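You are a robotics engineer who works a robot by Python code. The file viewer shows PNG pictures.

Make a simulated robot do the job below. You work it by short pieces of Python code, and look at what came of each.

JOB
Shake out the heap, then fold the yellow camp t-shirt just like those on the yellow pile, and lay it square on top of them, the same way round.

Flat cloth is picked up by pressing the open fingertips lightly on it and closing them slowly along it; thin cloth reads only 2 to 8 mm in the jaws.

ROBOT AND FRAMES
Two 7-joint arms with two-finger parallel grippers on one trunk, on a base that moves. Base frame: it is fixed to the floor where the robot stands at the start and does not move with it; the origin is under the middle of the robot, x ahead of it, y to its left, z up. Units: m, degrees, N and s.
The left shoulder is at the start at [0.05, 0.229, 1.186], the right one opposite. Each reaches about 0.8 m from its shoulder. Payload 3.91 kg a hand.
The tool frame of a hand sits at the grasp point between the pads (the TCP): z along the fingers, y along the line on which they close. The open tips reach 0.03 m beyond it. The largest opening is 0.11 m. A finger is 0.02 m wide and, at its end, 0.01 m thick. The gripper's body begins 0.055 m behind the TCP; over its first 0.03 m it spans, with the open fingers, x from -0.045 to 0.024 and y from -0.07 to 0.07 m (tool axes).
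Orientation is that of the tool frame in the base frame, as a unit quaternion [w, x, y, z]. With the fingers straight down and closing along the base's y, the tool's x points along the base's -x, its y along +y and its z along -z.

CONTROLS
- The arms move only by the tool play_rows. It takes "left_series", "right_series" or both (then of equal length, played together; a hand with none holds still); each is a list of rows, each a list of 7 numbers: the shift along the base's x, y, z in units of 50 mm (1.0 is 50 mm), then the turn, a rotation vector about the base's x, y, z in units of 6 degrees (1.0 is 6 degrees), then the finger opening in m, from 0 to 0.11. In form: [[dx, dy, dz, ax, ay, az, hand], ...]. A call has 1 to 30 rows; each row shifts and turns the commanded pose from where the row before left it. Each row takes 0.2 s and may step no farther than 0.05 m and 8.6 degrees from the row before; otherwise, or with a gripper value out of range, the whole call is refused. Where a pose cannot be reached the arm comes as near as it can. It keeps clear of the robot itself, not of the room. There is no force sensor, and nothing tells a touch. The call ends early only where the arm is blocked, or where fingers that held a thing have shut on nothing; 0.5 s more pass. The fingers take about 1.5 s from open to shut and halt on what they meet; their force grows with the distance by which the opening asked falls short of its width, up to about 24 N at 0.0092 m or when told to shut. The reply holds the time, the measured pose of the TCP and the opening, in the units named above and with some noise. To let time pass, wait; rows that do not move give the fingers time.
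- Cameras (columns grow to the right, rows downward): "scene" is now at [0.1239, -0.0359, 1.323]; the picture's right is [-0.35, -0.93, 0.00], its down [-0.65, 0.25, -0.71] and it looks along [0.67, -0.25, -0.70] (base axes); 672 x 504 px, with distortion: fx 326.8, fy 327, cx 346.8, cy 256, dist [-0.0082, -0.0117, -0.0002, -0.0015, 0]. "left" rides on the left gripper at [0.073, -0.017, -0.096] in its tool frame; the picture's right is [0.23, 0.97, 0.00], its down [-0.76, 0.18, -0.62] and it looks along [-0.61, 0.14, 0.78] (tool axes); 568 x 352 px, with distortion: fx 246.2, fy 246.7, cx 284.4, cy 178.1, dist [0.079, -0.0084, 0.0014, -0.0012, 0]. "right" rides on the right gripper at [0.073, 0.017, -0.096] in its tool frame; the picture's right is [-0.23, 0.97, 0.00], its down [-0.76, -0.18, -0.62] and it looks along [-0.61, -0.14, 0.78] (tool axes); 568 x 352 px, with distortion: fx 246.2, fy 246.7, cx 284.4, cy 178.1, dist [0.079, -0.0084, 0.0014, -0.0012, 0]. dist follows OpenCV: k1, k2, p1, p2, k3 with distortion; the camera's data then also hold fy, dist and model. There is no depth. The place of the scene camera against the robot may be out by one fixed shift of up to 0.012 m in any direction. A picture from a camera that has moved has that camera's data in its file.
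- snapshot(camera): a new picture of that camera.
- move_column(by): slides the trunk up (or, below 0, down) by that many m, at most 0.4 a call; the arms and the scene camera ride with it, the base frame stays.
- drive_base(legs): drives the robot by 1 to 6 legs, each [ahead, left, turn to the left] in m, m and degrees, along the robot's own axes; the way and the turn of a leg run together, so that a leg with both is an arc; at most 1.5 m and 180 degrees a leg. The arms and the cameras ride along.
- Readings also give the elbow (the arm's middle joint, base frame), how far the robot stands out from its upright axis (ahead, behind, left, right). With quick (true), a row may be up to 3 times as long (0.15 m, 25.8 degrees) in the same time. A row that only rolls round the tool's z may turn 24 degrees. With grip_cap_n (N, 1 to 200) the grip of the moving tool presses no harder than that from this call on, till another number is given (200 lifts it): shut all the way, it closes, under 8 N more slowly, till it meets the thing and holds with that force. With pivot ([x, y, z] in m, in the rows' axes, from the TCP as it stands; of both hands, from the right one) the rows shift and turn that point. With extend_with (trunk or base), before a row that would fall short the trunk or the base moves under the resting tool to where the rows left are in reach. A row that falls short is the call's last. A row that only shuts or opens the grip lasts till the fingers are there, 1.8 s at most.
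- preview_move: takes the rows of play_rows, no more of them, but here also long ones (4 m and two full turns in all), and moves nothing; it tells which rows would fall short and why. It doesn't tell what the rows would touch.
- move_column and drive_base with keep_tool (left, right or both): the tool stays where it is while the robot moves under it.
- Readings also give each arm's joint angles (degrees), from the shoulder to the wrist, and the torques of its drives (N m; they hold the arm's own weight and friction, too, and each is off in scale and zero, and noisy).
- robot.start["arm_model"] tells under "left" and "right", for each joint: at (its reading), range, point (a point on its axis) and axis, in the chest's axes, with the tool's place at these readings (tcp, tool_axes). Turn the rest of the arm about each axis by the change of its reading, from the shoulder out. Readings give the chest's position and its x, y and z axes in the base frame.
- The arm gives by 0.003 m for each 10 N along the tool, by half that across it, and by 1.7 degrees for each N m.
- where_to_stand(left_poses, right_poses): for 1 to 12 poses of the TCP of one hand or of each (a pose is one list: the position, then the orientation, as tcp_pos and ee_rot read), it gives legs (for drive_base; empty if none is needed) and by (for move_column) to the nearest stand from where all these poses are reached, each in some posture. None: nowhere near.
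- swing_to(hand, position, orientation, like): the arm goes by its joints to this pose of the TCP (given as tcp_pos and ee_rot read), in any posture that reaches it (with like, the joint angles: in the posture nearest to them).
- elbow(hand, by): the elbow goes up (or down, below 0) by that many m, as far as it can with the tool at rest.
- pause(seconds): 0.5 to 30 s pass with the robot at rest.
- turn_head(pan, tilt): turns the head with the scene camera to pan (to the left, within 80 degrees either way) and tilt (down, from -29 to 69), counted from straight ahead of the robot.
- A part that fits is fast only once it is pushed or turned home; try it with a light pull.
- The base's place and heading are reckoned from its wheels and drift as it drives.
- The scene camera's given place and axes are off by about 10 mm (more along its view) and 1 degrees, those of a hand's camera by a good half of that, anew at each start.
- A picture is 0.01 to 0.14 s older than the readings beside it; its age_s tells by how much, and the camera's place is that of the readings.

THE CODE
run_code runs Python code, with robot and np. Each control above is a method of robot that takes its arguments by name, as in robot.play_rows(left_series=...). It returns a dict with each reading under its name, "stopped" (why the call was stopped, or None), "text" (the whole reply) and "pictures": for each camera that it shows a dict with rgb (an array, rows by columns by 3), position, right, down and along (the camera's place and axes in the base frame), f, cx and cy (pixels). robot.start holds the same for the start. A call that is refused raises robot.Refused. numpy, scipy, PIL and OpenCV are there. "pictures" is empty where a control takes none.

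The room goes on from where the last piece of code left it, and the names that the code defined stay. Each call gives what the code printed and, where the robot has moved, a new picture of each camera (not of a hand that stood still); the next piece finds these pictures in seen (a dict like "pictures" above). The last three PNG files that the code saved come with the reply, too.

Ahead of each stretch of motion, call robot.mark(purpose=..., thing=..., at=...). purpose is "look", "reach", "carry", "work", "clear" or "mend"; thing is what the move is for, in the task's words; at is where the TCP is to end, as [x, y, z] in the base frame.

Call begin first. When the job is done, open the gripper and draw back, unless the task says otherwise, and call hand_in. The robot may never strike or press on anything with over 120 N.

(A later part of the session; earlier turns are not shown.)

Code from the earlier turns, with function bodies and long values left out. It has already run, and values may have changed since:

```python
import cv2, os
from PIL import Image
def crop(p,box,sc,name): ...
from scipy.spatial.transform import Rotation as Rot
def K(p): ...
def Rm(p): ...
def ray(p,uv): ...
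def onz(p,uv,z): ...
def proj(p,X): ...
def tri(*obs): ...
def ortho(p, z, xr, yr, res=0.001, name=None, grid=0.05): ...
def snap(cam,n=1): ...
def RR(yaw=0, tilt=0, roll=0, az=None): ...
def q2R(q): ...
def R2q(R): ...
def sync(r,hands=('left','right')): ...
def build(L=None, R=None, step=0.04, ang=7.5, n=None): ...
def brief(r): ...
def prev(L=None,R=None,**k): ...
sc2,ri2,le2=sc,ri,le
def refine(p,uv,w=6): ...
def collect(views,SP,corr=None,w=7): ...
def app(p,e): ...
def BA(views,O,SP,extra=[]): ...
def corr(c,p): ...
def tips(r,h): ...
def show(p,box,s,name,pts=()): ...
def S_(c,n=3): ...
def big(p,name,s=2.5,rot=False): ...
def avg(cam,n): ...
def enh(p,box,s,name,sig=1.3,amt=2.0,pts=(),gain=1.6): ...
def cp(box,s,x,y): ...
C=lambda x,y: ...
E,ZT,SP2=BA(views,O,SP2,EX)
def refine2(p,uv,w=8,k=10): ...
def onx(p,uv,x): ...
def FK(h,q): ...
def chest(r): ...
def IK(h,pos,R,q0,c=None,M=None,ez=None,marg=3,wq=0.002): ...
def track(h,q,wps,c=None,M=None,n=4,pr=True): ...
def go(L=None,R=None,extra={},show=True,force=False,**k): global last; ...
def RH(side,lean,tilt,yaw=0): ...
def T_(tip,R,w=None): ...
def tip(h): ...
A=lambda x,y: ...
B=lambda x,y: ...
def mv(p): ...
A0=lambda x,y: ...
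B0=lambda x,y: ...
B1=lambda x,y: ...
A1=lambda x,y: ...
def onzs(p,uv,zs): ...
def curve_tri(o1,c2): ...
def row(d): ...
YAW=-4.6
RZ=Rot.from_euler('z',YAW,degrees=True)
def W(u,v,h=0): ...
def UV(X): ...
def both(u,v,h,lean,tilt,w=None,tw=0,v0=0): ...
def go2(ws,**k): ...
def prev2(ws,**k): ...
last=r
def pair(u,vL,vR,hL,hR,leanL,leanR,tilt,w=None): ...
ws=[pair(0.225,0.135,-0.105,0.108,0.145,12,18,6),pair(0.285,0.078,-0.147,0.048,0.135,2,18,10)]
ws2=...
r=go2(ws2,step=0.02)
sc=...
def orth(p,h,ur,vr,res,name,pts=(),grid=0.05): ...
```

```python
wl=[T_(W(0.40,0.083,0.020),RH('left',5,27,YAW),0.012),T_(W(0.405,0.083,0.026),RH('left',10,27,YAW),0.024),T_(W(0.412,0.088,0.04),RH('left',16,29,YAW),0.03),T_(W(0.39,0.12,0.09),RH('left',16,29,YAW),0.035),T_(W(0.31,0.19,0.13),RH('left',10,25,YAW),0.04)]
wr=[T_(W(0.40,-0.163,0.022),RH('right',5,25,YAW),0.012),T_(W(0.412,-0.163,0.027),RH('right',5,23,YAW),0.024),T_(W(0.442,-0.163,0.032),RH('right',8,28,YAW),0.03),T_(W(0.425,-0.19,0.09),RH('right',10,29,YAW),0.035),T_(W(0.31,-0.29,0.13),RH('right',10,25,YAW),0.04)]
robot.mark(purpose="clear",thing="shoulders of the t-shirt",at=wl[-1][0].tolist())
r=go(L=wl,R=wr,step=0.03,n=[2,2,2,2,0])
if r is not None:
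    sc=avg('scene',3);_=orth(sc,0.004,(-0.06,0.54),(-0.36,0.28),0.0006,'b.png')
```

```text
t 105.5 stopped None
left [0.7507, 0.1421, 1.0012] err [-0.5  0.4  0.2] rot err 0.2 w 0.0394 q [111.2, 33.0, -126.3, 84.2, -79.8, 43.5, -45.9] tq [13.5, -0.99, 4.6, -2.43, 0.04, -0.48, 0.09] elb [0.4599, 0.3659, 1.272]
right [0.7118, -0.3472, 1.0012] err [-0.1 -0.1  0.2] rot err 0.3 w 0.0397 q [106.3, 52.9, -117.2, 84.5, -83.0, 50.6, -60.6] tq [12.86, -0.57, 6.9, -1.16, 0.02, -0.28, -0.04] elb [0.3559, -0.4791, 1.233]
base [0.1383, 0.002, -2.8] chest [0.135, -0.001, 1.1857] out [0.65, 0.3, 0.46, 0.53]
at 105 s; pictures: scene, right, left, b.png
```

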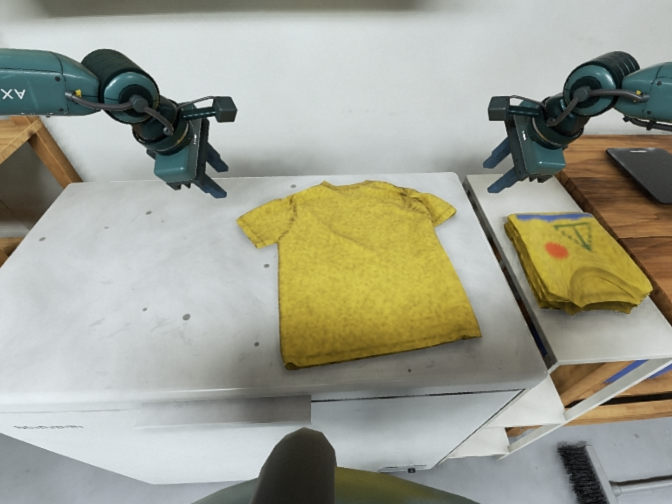

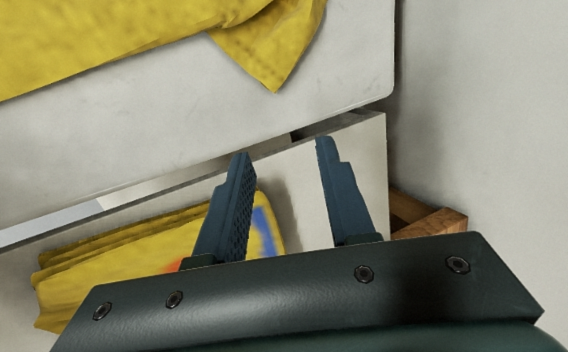

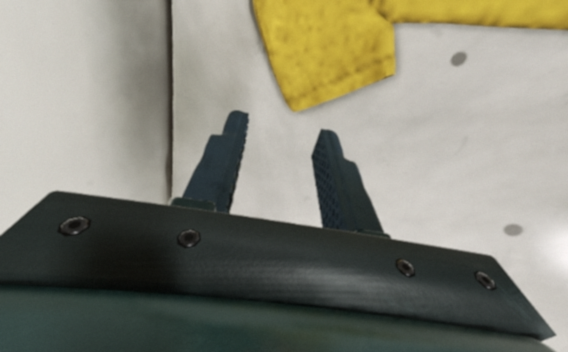

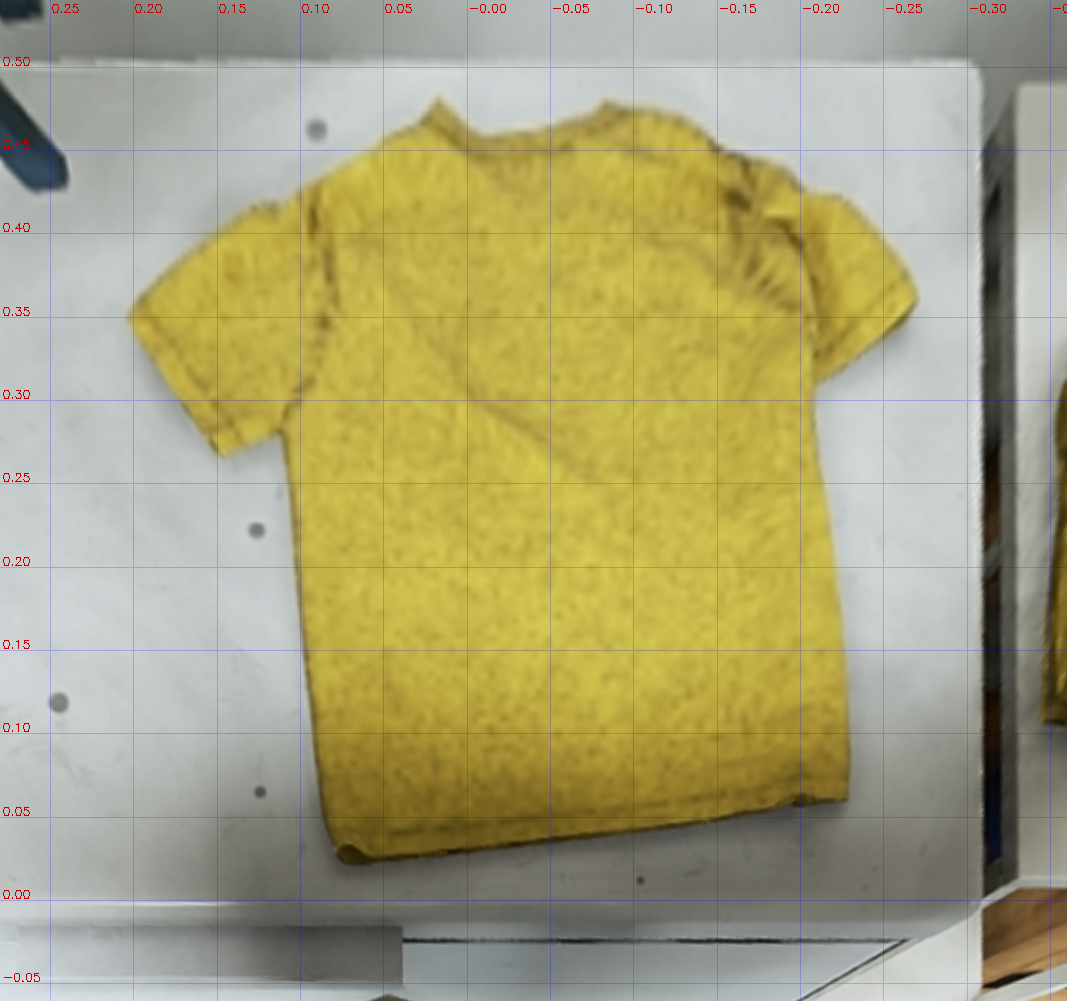

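```python
sc14=avg('scene',6);ri14=avg('right',4);le14=avg('left',3)
for i,X in enumerate(SP2):
    u=refine(sc14,proj(sc14,X)[0],3)
    if u is not None: print(i,((onz(sc14,u,ZT)-X)*1000).round(1))
enh(sc14,(490,200,665,330),7,'a.png',sig=0.9,amt=0.8,gain=1.3)
ri2c=corr('right',ri2)
enh(corr('right',snap('right',1)),(20,180,300,345),4,'c.png',sig=0.9,amt=0.8,gain=1.3)
enh(ri2c,(140,140,285,255),8,'b.png',sig=0.9,amt=0.8,gain=1.3)
```

```text
1 [-1.4 -0.2  0. ]
5 [-1.3  0.2  0. ]
8 [-1.1  0.1  0. ]
9 [-1.1  0.2  0. ]
at 105 s; pictures: a.png, c.png, b.png
```

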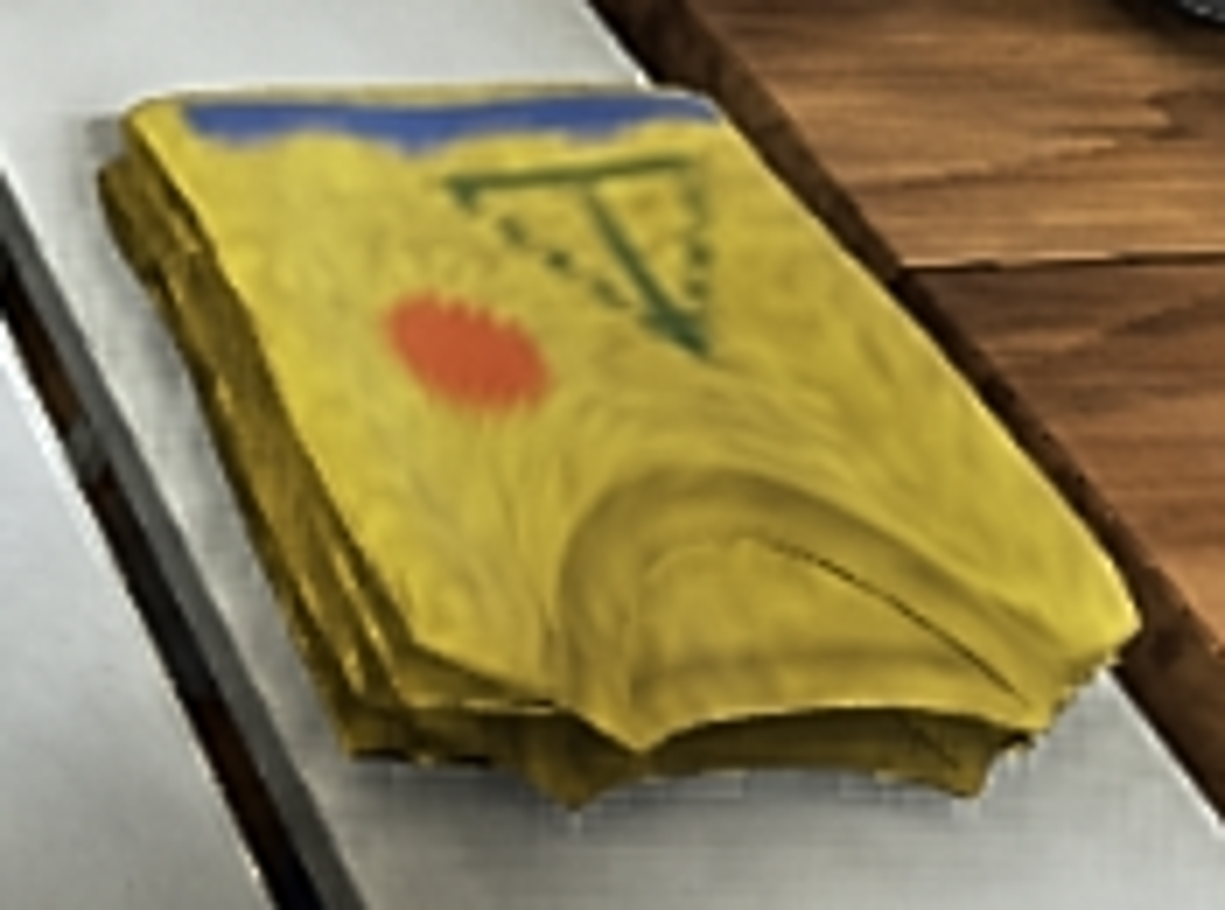

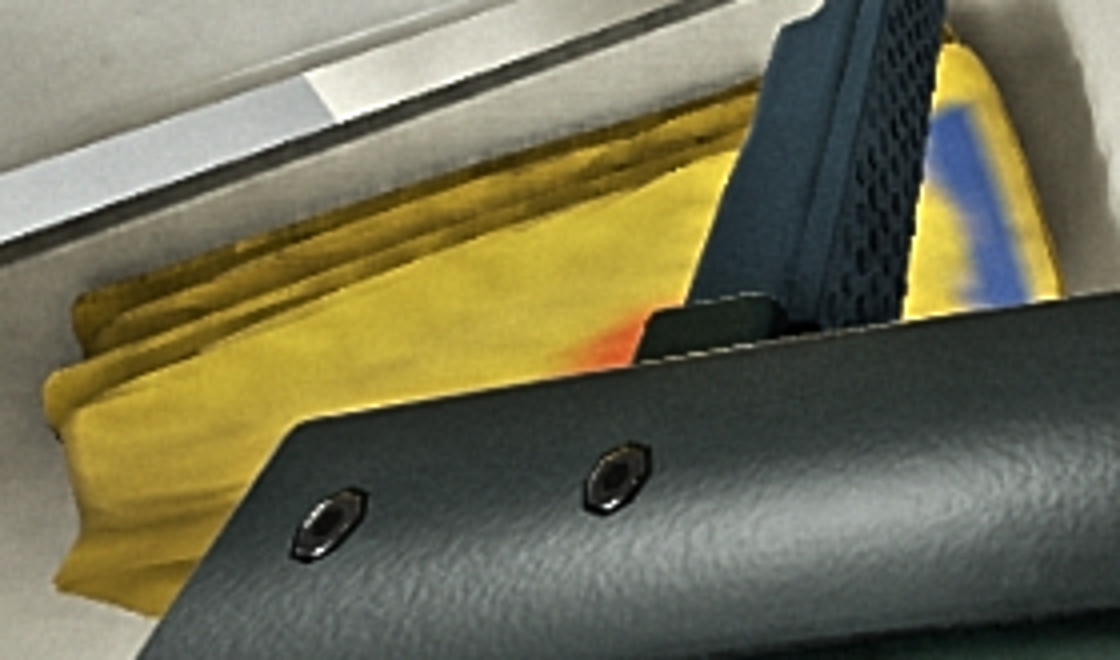

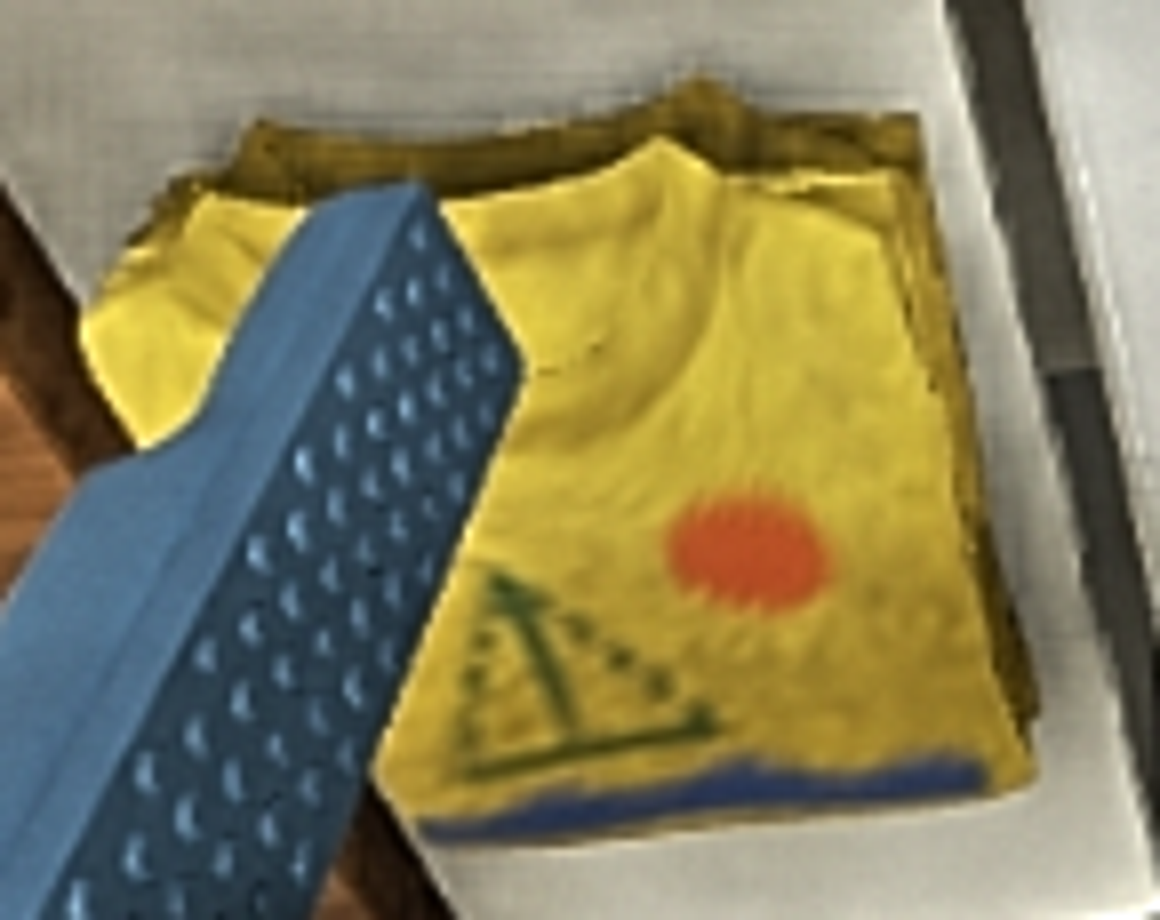

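```python
A=lambda x,y:(sc14,cp((490,200),7,x,y));B=lambda x,y:(ri2c,cp((140,140),8,x,y));C=lambda x,y:(ri14,cp((20,180),4,x,y))
PP={}
for nm,obs in dict(collarL=[A(642,752),B(660,138),C(55,585)],collarR=[A(1045,730),B(203,195)],shL=[A(415,640),B(880,237),C(72,412)],shR=[A(1140,625),B(80,325)],
  hemL=[A(405,705),B(893,175),C(48,378)],farL=[A(128,108),B(1035,775),C(950,45)],sun=[A(468,350),B(748,550)],tentT=[A(705,355),B(492,572)],tentL=[A(447,182),B(718,728)],tentR=[A(697,160),B(460,778)],
  blueL=[A(185,105),B(985,787),C(968,103)],blueR=[A(712,103),B(425,835)],lowhemL=[A(347,752),B(918,117),C(75,297)],lowcollarL=[A(575,808),B(700,75)],lowcollarR=[A(975,797),B(260,122)]).items():
    X,e=tri(*obs);PP[nm]=X;print(nm,X,UV(X),e)
_=orth(sc14,PP['sun'][2]-ZT,(0.05,0.42),(-0.62,-0.28),0.0004,'a.png')
```

```text
collarL [ 0.4969 -0.4296  0.8753] [ 0.0898 -0.3947  0.0311] [0.0015, 0.0015, 0.0018]
collarR [ 0.4868 -0.5244  0.8793] [ 0.0874 -0.49    0.0351] [0.0011, 0.0011]
shL [ 0.5281 -0.3896  0.8824] [ 0.1177 -0.3523  0.0382] [0.0026, 0.0008, 0.0033]
shR [ 0.5068 -0.5602  0.8875] [ 0.1102 -0.5241  0.0433] [0.0017, 0.0017]
hemL [ 0.5201 -0.3869  0.8695] [ 0.1095 -0.3502  0.0253] [0.0021, 0.0022, 0.003]
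farL [ 0.7119 -0.4044  0.8819] [ 0.3021 -0.3523  0.0377] [0.0008, 0.0014, 0.0018]
sun [ 0.6109 -0.4489  0.8831] [ 0.205  -0.4048  0.0389] [0.0002, 0.0002]
tentT [ 0.6016 -0.5107  0.8839] [ 0.2007 -0.4671  0.0397] [0.0007, 0.0007]
tentL [ 0.6721 -0.4796  0.8819] [ 0.2685 -0.4305  0.0377] [0.0, 0.0]
tentR [ 0.6624 -0.5442  0.8926] [ 0.264  -0.4956  0.0484] [0.0004, 0.0004]
blueL [ 0.7094 -0.4189  0.8852] [ 0.3008 -0.367   0.041 ] [0.0009, 0.0024, 0.0031]
blueR [ 0.6846 -0.5649  0.8909] [ 0.2878 -0.5145  0.0467] [0.0002, 0.0002]
lowhemL [ 0.5199 -0.3822  0.8487] [ 0.109  -0.3456  0.0045] [0.0014, 0.0013, 0.0022]
lowcollarL [ 0.4947 -0.4222  0.8552] [ 0.0871 -0.3875  0.011 ] [0.001, 0.001]
lowcollarR [ 0.4825 -0.5171  0.8593] [ 0.0825 -0.483   0.0151] [0.0014, 0.0014]
at 105 s; pictures: a.png
```

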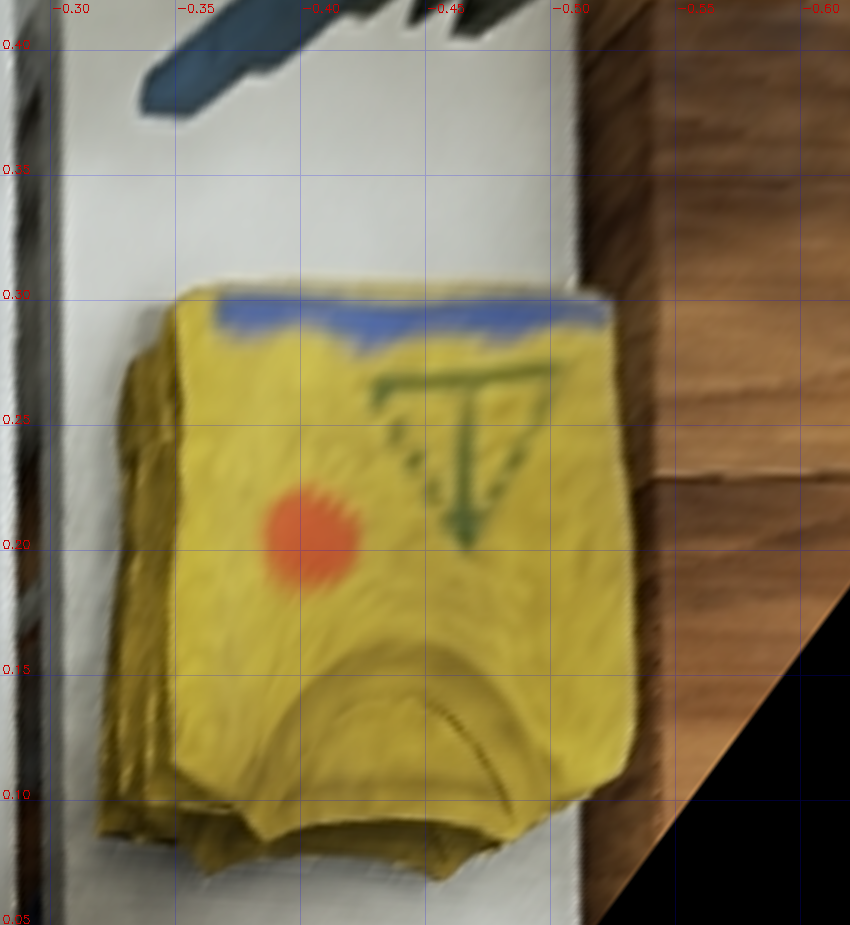

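```python
SY=YAW+6.0;SO=W(0.041,-0.071,0);RS=Rot.from_euler('z',SY,degrees=True)
def Wt(s,t,h=0): return RS.apply([s,t,0])+SO+[0,0,h]
def ST(X): return RS.inv().apply(np.array(X,float)-SO).round(4)
def orthS(p,h,sr,tr,res,name,pts=(),grid=0.05):
    q=dict(p);Ri=RS.inv();q['position']=ST(p['position'])
    for k in('right','down','along'):q[k]=Ri.apply(p[k])
    im=ortho(q,h,sr,tr,res,None,grid)
    for a in pts: cv2.circle(im,(int((tr[1]-a[1])/res),int((sr[1]-a[0])/res)),3,(255,0,0),-1)
    if name: Image.fromarray(im).save(name)
    return im
def RT(yaw0,tilt,lean,tw=0): return Rot.from_euler('z',SY+tw,degrees=True)*Rot.from_euler('y',-tilt,degrees=True)*Rot.from_euler('x',lean,degrees=True)*RR(yaw0)
def low(R,w):  # how far the lowest fingertip corner lies under the tip centre
    return -min(R.apply([[sx*0.01,sy*(w/2+d),0] for sx in(-1,1) for sy in(-1,1) for d in(0,0.01)])[:,2])
def G_(s,t,h,R,w,wl=None): return T_(Wt(s,t,h+low(R,w if wl is None else wl)),R,w)
_=orthS(sc14,0.004,(-0.06,0.48),(-0.3,0.3),0.0006,'a.png')
_=orthS(ri14,0.006,(0.2,0.48),(-0.3,-0.1),0.0003,'b.png')
Lw=[G_(0.16,0.03,0.11,RT(45,15,-10),0.036),G_(0.025,-0.146,0.035,RT(0,8,3),0.036),G_(0.025,-0.146,0.0,RT(0,8,3),0.036),G_(0.025,-0.09,0.04,RT(0,12,-10),0.0),G_(0.025,-0.056,0.012,RT(0,15,-25),0.0),G_(0.025,-0.02,0.012,RT(0,15,-25),0.02)]
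Rw=[G_(0.28,-0.24,0.10,RT(-135,18,5),0.036),G_(0.296,-0.22,0.035,RT(-180,12,3),0.036),G_(0.296,-0.22,0.0,RT(-180,12,3),0.036),G_(0.33,-0.09,0.1,RT(-180,22,0),0.0),G_(0.33,0.024,0.014,RT(-180,28,3),0.0),G_(0.33,0.055,0.014,RT(-180,30,8),0.02)]
prev(L=Lw,R=Rw)
_=track('left',last['left_joint angles'],Lw);_=track('right',last['right_joint angles'],Rw)
```

```text
left hand would fall short: row 14, 15 (row 14: joint 2 at its end (1 is at the shoulder); short by 0.032 m and 6.0 degrees; another posture of the arm reaches the last pose; with extend_with the robot looks for a place from which the rows are in reach)
   [ 0.626 -0.064  0.992] [ 111.4    7.1 -119.1   90.3  -81.8   53.   -51.5] (0, 0) elb [0.49  0.231 1.29 ] wr [ 0.576 -0.032  1.173]
   [ 0.499 -0.25   0.912] [  73.9  -20.   -90.    69.1 -114.3   86.7  -86.4] (0.0242, 6.6) elb [0.463 0.086 1.107] wr [ 0.471 -0.215  1.1  ]
   [ 0.499 -0.25   0.877] [  67.9  -20.   -90.    67.1 -120.4   85.5  -88. ] (0.0248, 6.7) elb [0.454 0.086 1.079] wr [ 0.47  -0.214  1.065]
   [ 0.495 -0.187  0.917] [  70.6   -8.5  -87.9   87.7 -122.9   86.1  -81.4] (0.0106, 2.9) elb [0.48  0.144 1.085] wr [ 0.455 -0.155  1.1  ]
   [ 0.493 -0.146  0.889] [  63.9    7.8  -90.1  104.5 -135.    70.8  -80.1] (0, 0) elb [0.476 0.232 1.049] wr [ 0.447 -0.067  1.055]
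   [ 0.492 -0.11   0.893] [  64.1   14.5  -89.9  111.1 -134.6   70.9  -80.3] (0, 0) elb [0.474 0.268 1.053] wr [ 0.446 -0.031  1.06 ]
   [ 0.751 -0.339  0.98 ] [ 101.5   39.8 -117.3   65.2  -73.6   57.4  -28.9] (0, 0) elb [ 0.409 -0.43   1.227] wr [ 0.693 -0.357  1.16 ]
   [ 0.769 -0.317  0.912] [  92.9   27.7 -120.2   48.6  -67.5   58.3   11.4] (0, 0) elb [ 0.448 -0.376  1.19 ] wr [ 0.73  -0.328  1.098]
   [ 0.769 -0.317  0.877] [  88.6   26.1 -120.    45.1  -67.2   55.5    9.8] (0, 0) elb [ 0.452 -0.368  1.169] wr [ 0.73  -0.328  1.063]
   [ 0.795 -0.185  0.976] [ 101.9   16.  -123.8   57.5  -76.    53.1   35.3] (0, 0) elb [ 0.467 -0.318  1.237] wr [ 0.724 -0.187  1.152]
   [ 0.789 -0.073  0.89 ] [  92.9    2.3 -128.3   53.4  -85.5   40.2   52.9] (0, 0) elb [ 0.483 -0.245  1.189] wr [ 0.701 -0.085  1.057]
   [ 0.788 -0.045  0.891] [  92.3    1.6 -127.1   54.3  -86.3   35.8   53.8] (0, 0) elb [ 0.483 -0.242  1.186] wr [ 0.695 -0.073  1.054]
at 105 s; pictures: scene, a.png, b.png
```

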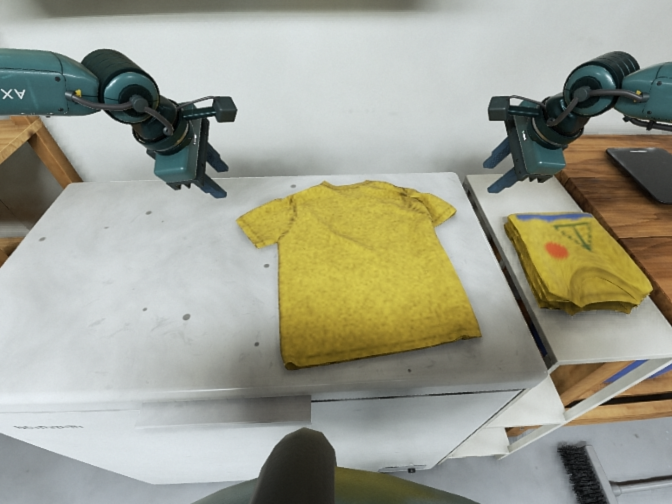

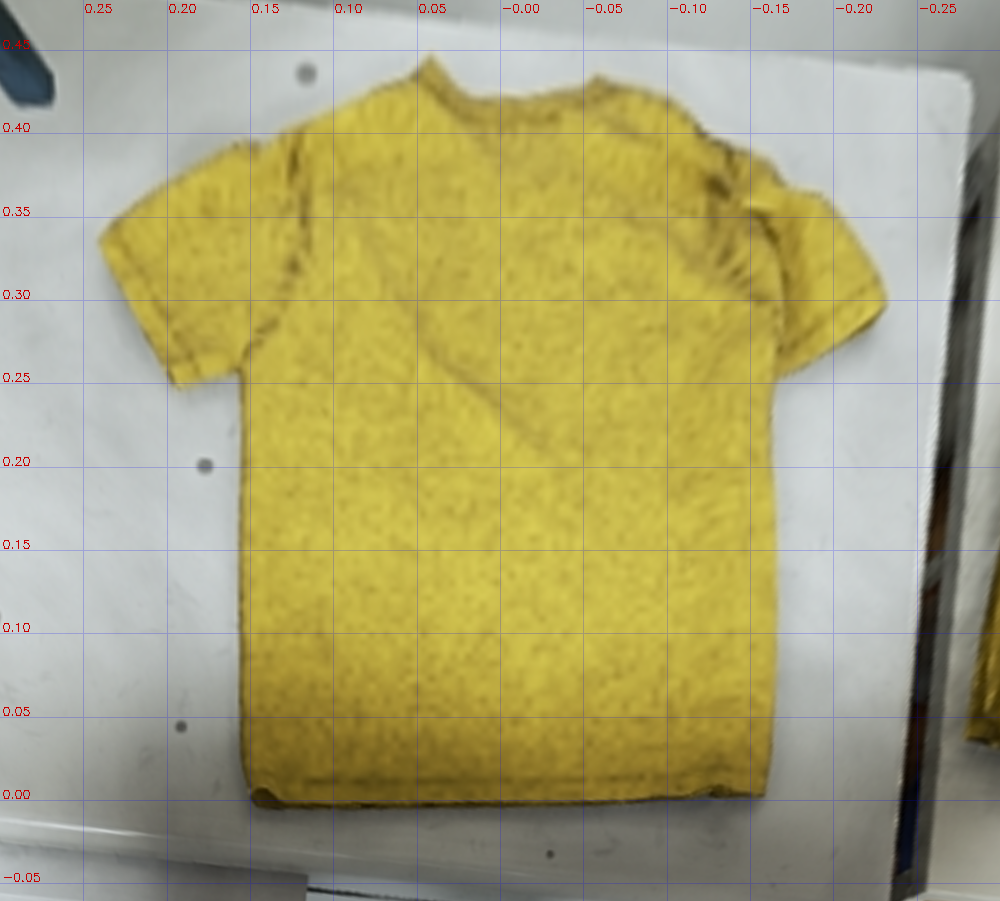

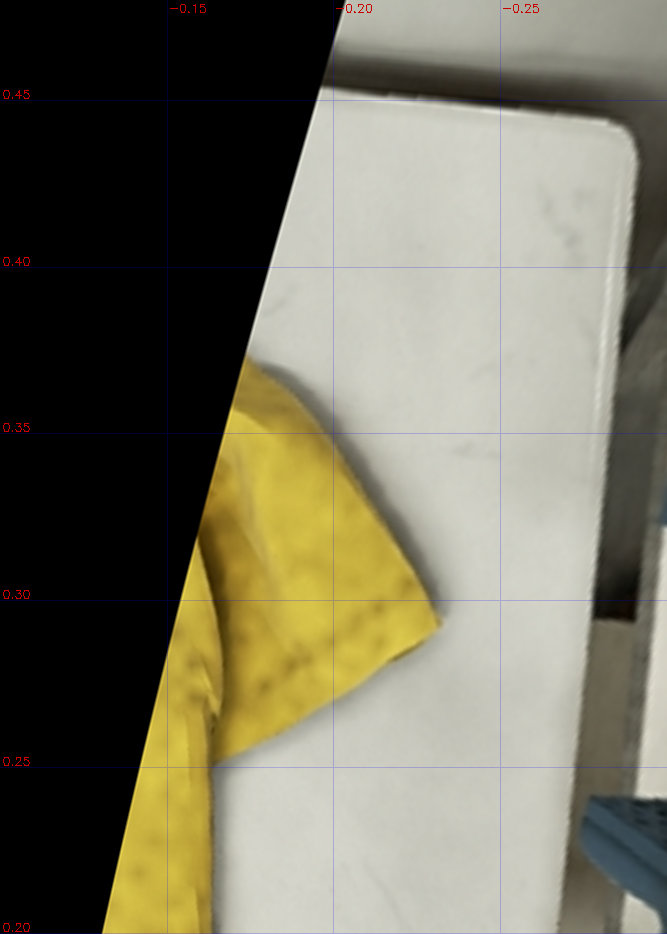

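```python
SO=Wt(0,-0.004,0)
robot.mark(purpose="reach",thing="right sleeve and hem corner of the t-shirt",at=Wt(0.296,-0.215,0.03).tolist())
r=robot.drive_base(legs=[[-0.005,-0.105,3.0]],keep_tool='right');last=r;sync(r);brief(r)
sc=avg('scene',4)
def drift(p,w=5):
    D=[]
    for i,X in enumerate(SP2):
        u=refine(p,proj(p,X)[0],w)
        if u is not None: D.append((i,*((onz(p,u,ZT)-X)[:2]*1000).round(1)))
    print('spots off by mm',D)
drift(sc)
_=orthS(sc,0.004,(-0.06,0.48),(-0.3,0.3),0.0006,'a.png')
```

```text
t 108.2 stopped None
left [0.7354, 0.0676, 1.0008] err [0. 0. 0.] rot err 0.0 w 0.0394 q [111.2, 32.9, -126.2, 84.1, -79.6, 43.6, -46.0] tq [13.64, -0.11, 4.55, -1.87, -0.05, -0.56, 0.11] elb [0.4331, 0.277, 1.2708]
right [0.7123, -0.3486, 1.0012] err [0. 0. 0.] rot err 0.0 w 0.0397 q [108.4, 45.8, -119.3, 91.2, -90.3, 49.9, -41.2] tq [13.06, 0.49, 6.8, -1.23, -0.08, -0.3, -0.07] elb [0.396, -0.546, 1.2479]
base [0.1288, -0.1072, -0.5] chest [0.1275, -0.1064, 1.1854] out [0.65, 0.3, 0.46, 0.51]
spots off by mm [(1, np.float64(-1.8), np.float64(-0.1)), (4, np.float64(-1.9), np.float64(0.3)), (5, np.float64(-1.4), np.float64(0.4)), (6, np.float64(-2.3), np.float64(0.3)), (8, np.float64(-1.3), np.float64(-0.1)), (9, np.float64(-1.3), np.float64(-0.1))]
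at 108 s; pictures: scene, left, a.png
```

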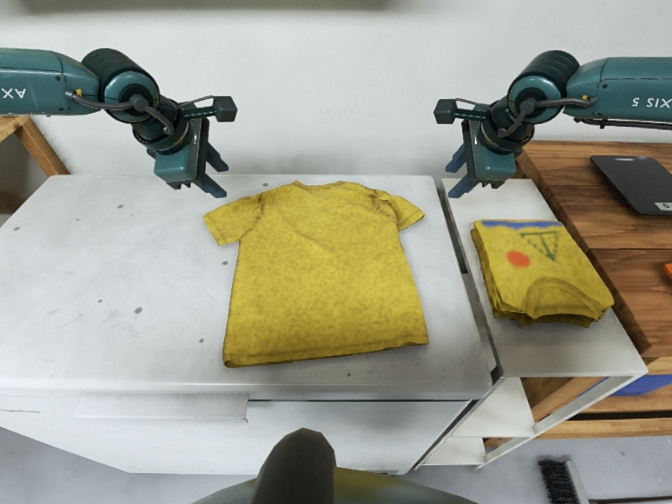

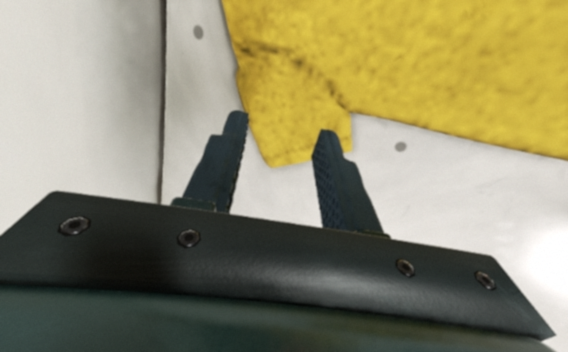

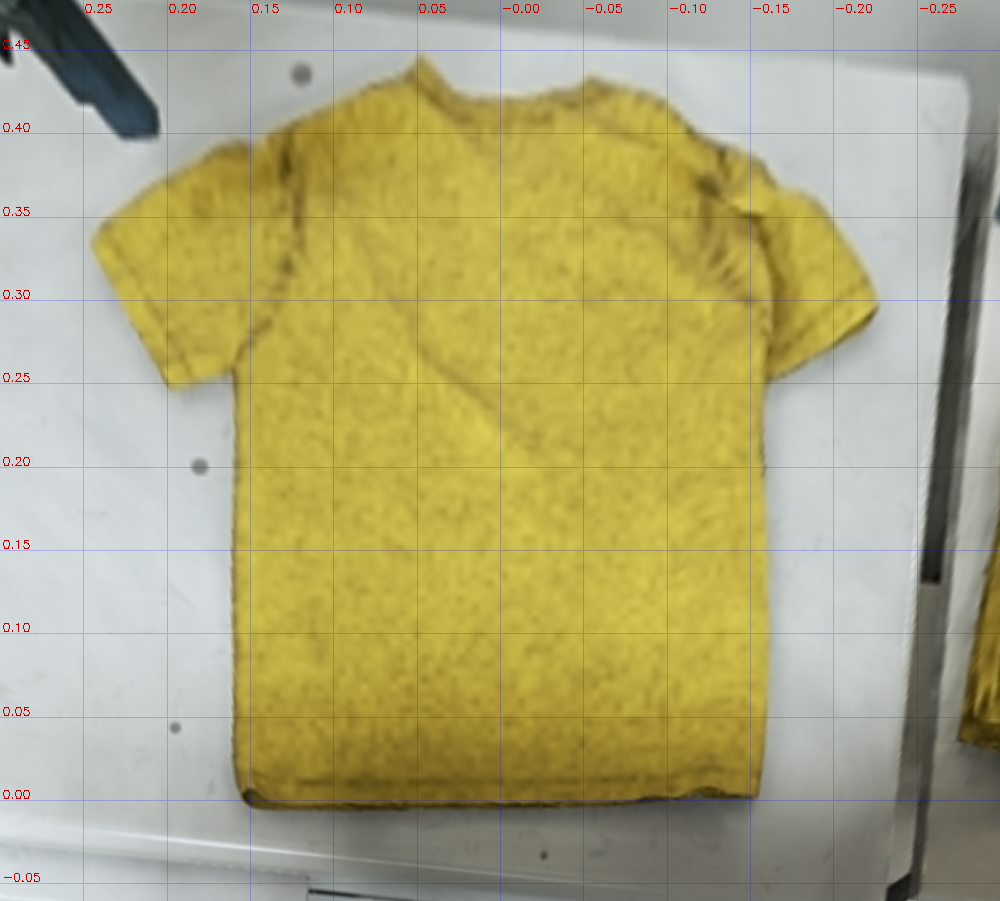

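```python
Lw=[G_(0.16,0.03,0.10,RT(45,15,-10),0.036),G_(0.025,-0.145,0.03,RT(0,8,3),0.036),G_(0.025,-0.145,0.0,RT(0,8,3),0.036),G_(0.025,-0.09,0.04,RT(0,12,-10),0.0),G_(0.025,-0.058,0.012,RT(0,15,-25),0.0),G_(0.025,-0.02,0.012,RT(0,15,-25),0.02)]
Rw=[G_(0.28,-0.23,0.09,RT(-135,18,5),0.04),G_(0.297,-0.214,0.03,RT(-180,12,3),0.04),G_(0.297,-0.214,0.0,RT(-180,12,3),0.04),G_(0.33,-0.09,0.1,RT(-180,24,0),0.0),G_(0.325,0.024,0.014,RT(-180,35,0),0.0),G_(0.325,0.055,0.014,RT(-180,40,3),0.02)]
t=prev(L=Lw,R=Rw)['text']
if 'every row' in t:
    robot.mark(purpose="reach",thing="right sleeve and hem corner of the t-shirt",at=Rw[2][0].tolist())
    r=go(L=Lw[:2],R=Rw[:2])
    le=avg('left',3);ri=avg('right',3)
    def foot(w):
        p,R,o=w;return [ST(p+R.apply([sx*0.01,sy*(o/2+d),0.03])) for sx in(-1,1) for sy in(-1,1) for d in(0,0.01)]
    _=orthS(le,0.004,(-0.04,0.09),(-0.22,-0.07),0.0002,'a.png',pts=foot(Lw[2]),grid=0.02)
    _=orthS(ri,0.004,(0.23,0.36),(-0.29,-0.14),0.0002,'b.png',pts=foot(Rw[2]),grid=0.02)
```

```text
every row is in reach
t 111.2 stopped None
left [0.4987, -0.2529, 0.9075] err [0.  0.2 0.8] rot err 0.3 w 0.0365 q [98.7, -17.9, -115.6, 79.5, -83.5, 68.0, -82.5] tq [11.28, 1.9, 4.1, -0.82, -0.18, -0.21, 0.17] elb [0.465, 0.009, 1.2211]
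right [0.7702, -0.3147, 0.9073] err [-0.   0.8  0.2] rot err 0.3 w 0.0397 q [92.9, 22.2, -119.0, 53.4, -73.0, 57.6, 26.1] tq [16.5, 2.24, 4.57, -1.27, -0.16, -0.15, -0.02] elb [0.4699, -0.437, 1.1911]
base [0.1287, -0.1072, -0.5] chest [0.1272, -0.106, 1.186] out [0.72, 0.3, 0.3, 0.4]
at 111 s; pictures: scene, right, left, a.png, b.png
```

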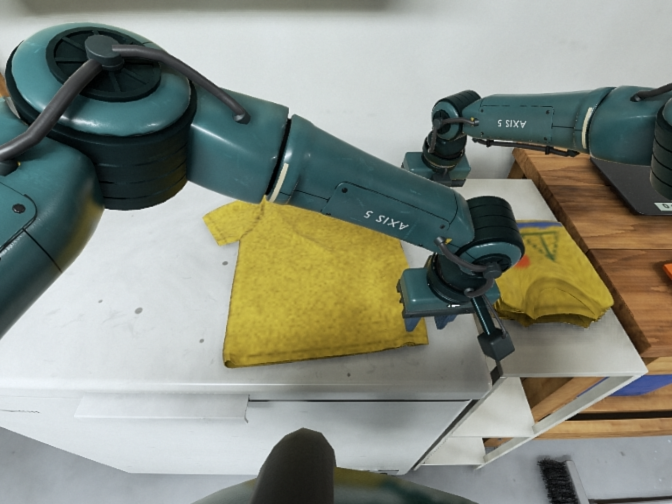

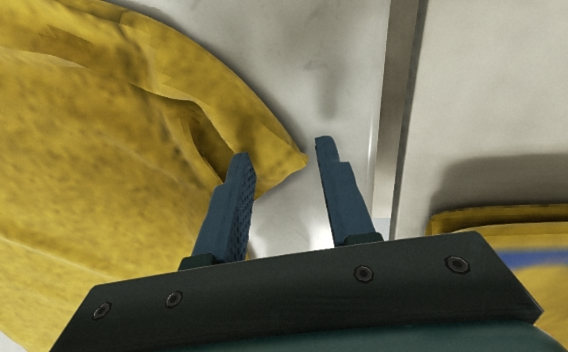

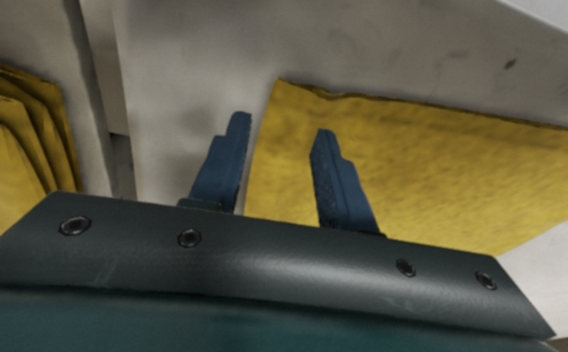

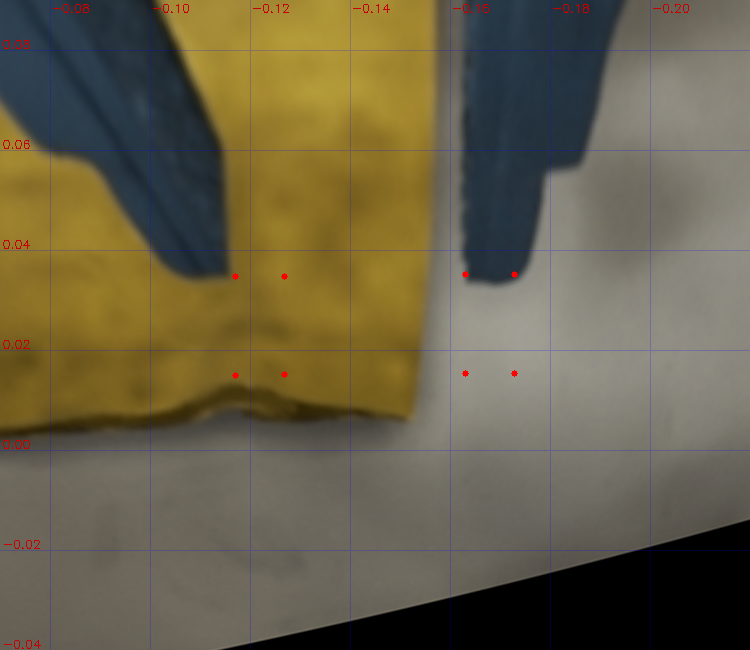

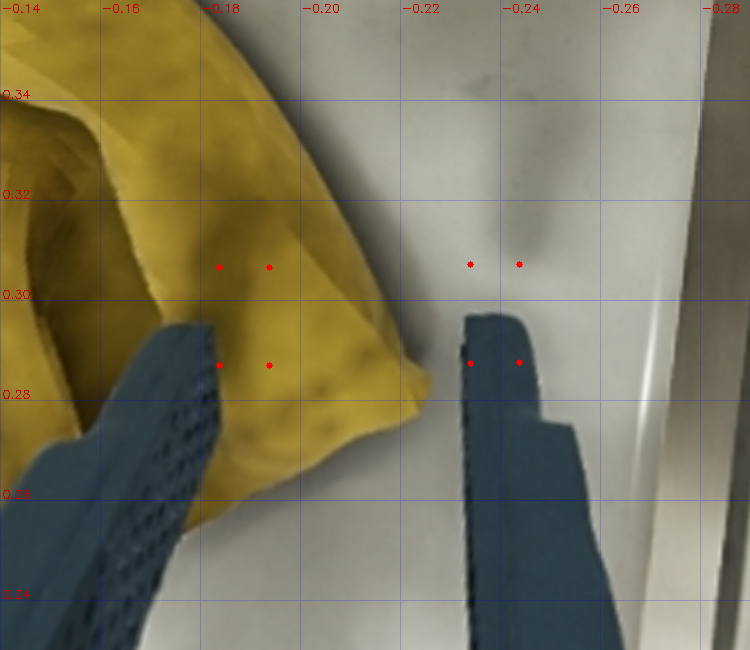

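```python
RL=RT(0,8,3);RRt=RT(-180,12,3)
r=go(L=[G_(0.028,-0.142,0.008,RL,0.036),G_(0.028,-0.142,0.0,RL,0.036)],R=[G_(0.293,-0.212,0.008,RRt,0.04),G_(0.293,-0.212,0.0,RRt,0.04)],n=[2,2])
for h in('left','right'): print(h,'lowest tip over lid mm',((tips(r,h)[:,2].min()-ZT)*1000).round(1))
```

```text
t 112.3 stopped None
left [0.5011, -0.2495, 0.8818] err [-0.5  0.5  5.1] rot err 0.3 w 0.0365 q [91.9, -16.8, -114.4, 77.7, -90.7, 70.0, -82.9] tq [7.34, 0.33, 1.86, 0.61, 0.27, -0.32, 0.19] elb [0.4691, 0.0151, 1.1879]
right [0.7658, -0.3133, 0.8867] err [-0.4  0.3  9.6] rot err 0.6 w 0.0394 q [90.7, 21.7, -119.7, 53.2, -74.3, 55.2, 27.0] tq [9.52, 1.22, 1.55, -0.21, 0.02, -0.34, 0.04] elb [0.471, -0.4351, 1.1799]
base [0.1287, -0.1072, -0.5] chest [0.125, -0.1054, 1.1866] out [0.71, 0.3, 0.3, 0.4]
left lowest tip over lid mm 5.0
right lowest tip over lid mm 9.8
at 112 s; pictures: scene, right, left
```

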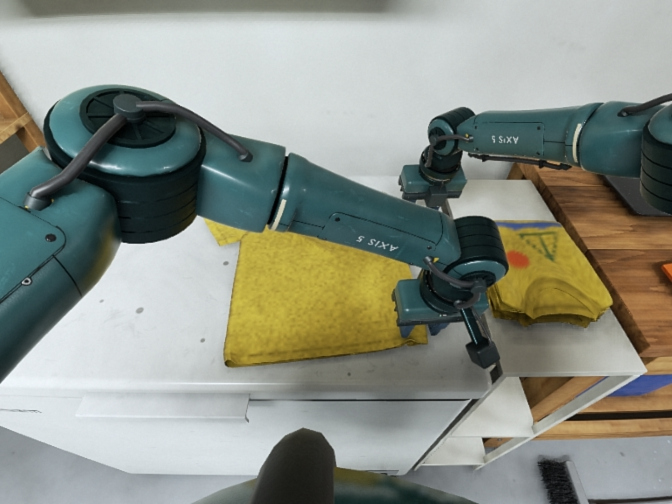

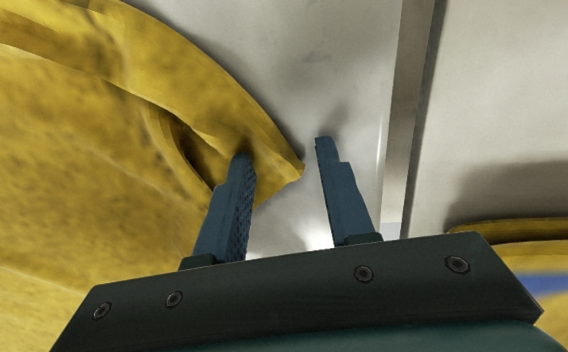

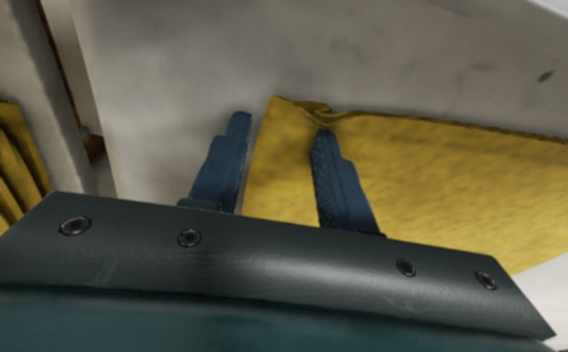

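```python
def PIN(s,t,h,R,w,side,wcmd=None):
    # place the lowest corner of the pad edge of the finger on the given side (+1 = toward +t) at (s,t,h)
    y=R.apply([0,1,0]);sg=np.sign(y@RS.apply([0,1,0]))*side
    x=R.apply([1,0,0]);drop=abs(x[2])*0.01
    tipc=Wt(s,t,h+drop)-y*sg*w/2
    return T_(tipc,R,w if wcmd is None else wcmd)
Lw=[PIN(0.028,-0.124,0.004,RT(0,8,8),0.036,1),PIN(0.028,-0.124,0.004,RT(0,8,12),0.008,1),PIN(0.028,-0.124,0.005,RT(0,8,12),0.006,1,0.0),None]
Rw=[PIN(0.293,-0.192,0.007,RT(-180,12,10),0.04,1),PIN(0.293,-0.192,0.007,RT(-180,12,16),0.008,1),PIN(0.293,-0.192,0.008,RT(-180,12,16),0.006,1,0.0),None]
r=go(L=Lw,R=Rw,n=[2,7,1,2])
```

```text
t 115.0 stopped None
left [0.5007, -0.2406, 0.8821] err [-0.8 -1.   3.1] rot err 0.4 w 0.0027 q [89.8, -19.8, -113.2, 72.6, -90.4, 80.3, -84.2] tq [8.78, 0.58, 2.3, -0.79, 0.03, 0.11, 0.15] elb [0.463, -0.001, 1.176]
right [0.766, -0.3076, 0.8871] err [-0.3 -4.5  5.4] rot err 0.8 w 0.003 q [86.8, 26.2, -111.4, 51.9, -65.9, 53.8, 15.5] tq [11.7, -1.95, 5.0, 1.46, 0.89, -0.64, -0.03] elb [0.462, -0.4559, 1.162]
base [0.1287, -0.1071, -0.5] chest [0.126, -0.1064, 1.1854] out [0.72, 0.3, 0.3, 0.42]
at 115 s; pictures: scene, right, left
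```

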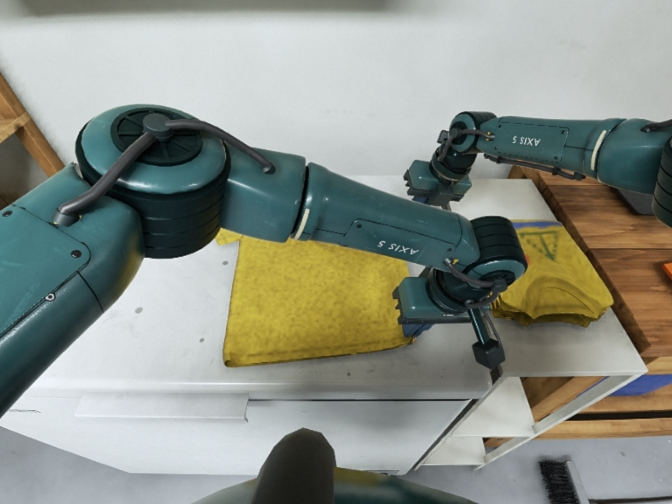

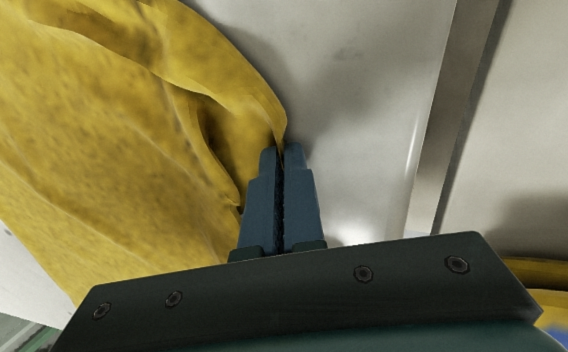

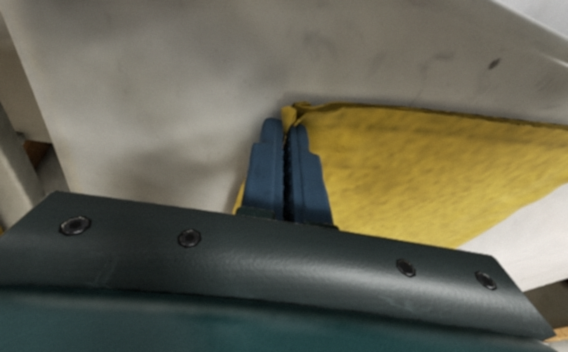

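```python
def TP(s,t,h,R,w=None): return T_(Wt(s,t,h),R,w)
robot.mark(purpose="work",thing="fold the right side and sleeve onto the back",at=Wt(0.325,0.024,0.04).tolist())
r=go(L=[TP(0.027,-0.122,0.025,RT(0,8,6)),TP(0.027,-0.098,0.044,RT(0,10,-5))],R=[TP(0.312,-0.19,0.05,RT(-180,15,10)),TP(0.325,-0.115,0.105,RT(-180,22,3))],step=0.025)
sc=avg('scene',2);big(sc,'a.png',2)
```

```text
t 116.7 stopped None
left [0.4983, -0.202, 0.9184] err [-0.1 -0.1  0.8] rot err 0.1 w 0.0024 q [95.2, -1.2, -109.4, 98.3, -99.1, 67.2, -76.4] tq [10.73, 1.36, 5.19, -0.15, -0.04, -0.23, 0.15] elb [0.4859, 0.0959, 1.2069]
right [0.7903, -0.216, 0.9771] err [-0.5 -0.1  0.1] rot err 0.1 w 0.003 q [100.1, 13.3, -118.9, 57.2, -79.4, 54.8, 41.5] tq [16.52, 2.33, 4.97, -2.12, -0.16, -0.33, -0.07] elb [0.479, -0.3909, 1.2289]
base [0.1287, -0.1072, -0.5] chest [0.127, -0.1066, 1.1852] out [0.71, 0.3, 0.3, 0.36]
at 117 s; pictures: scene, right, left, a.png
```

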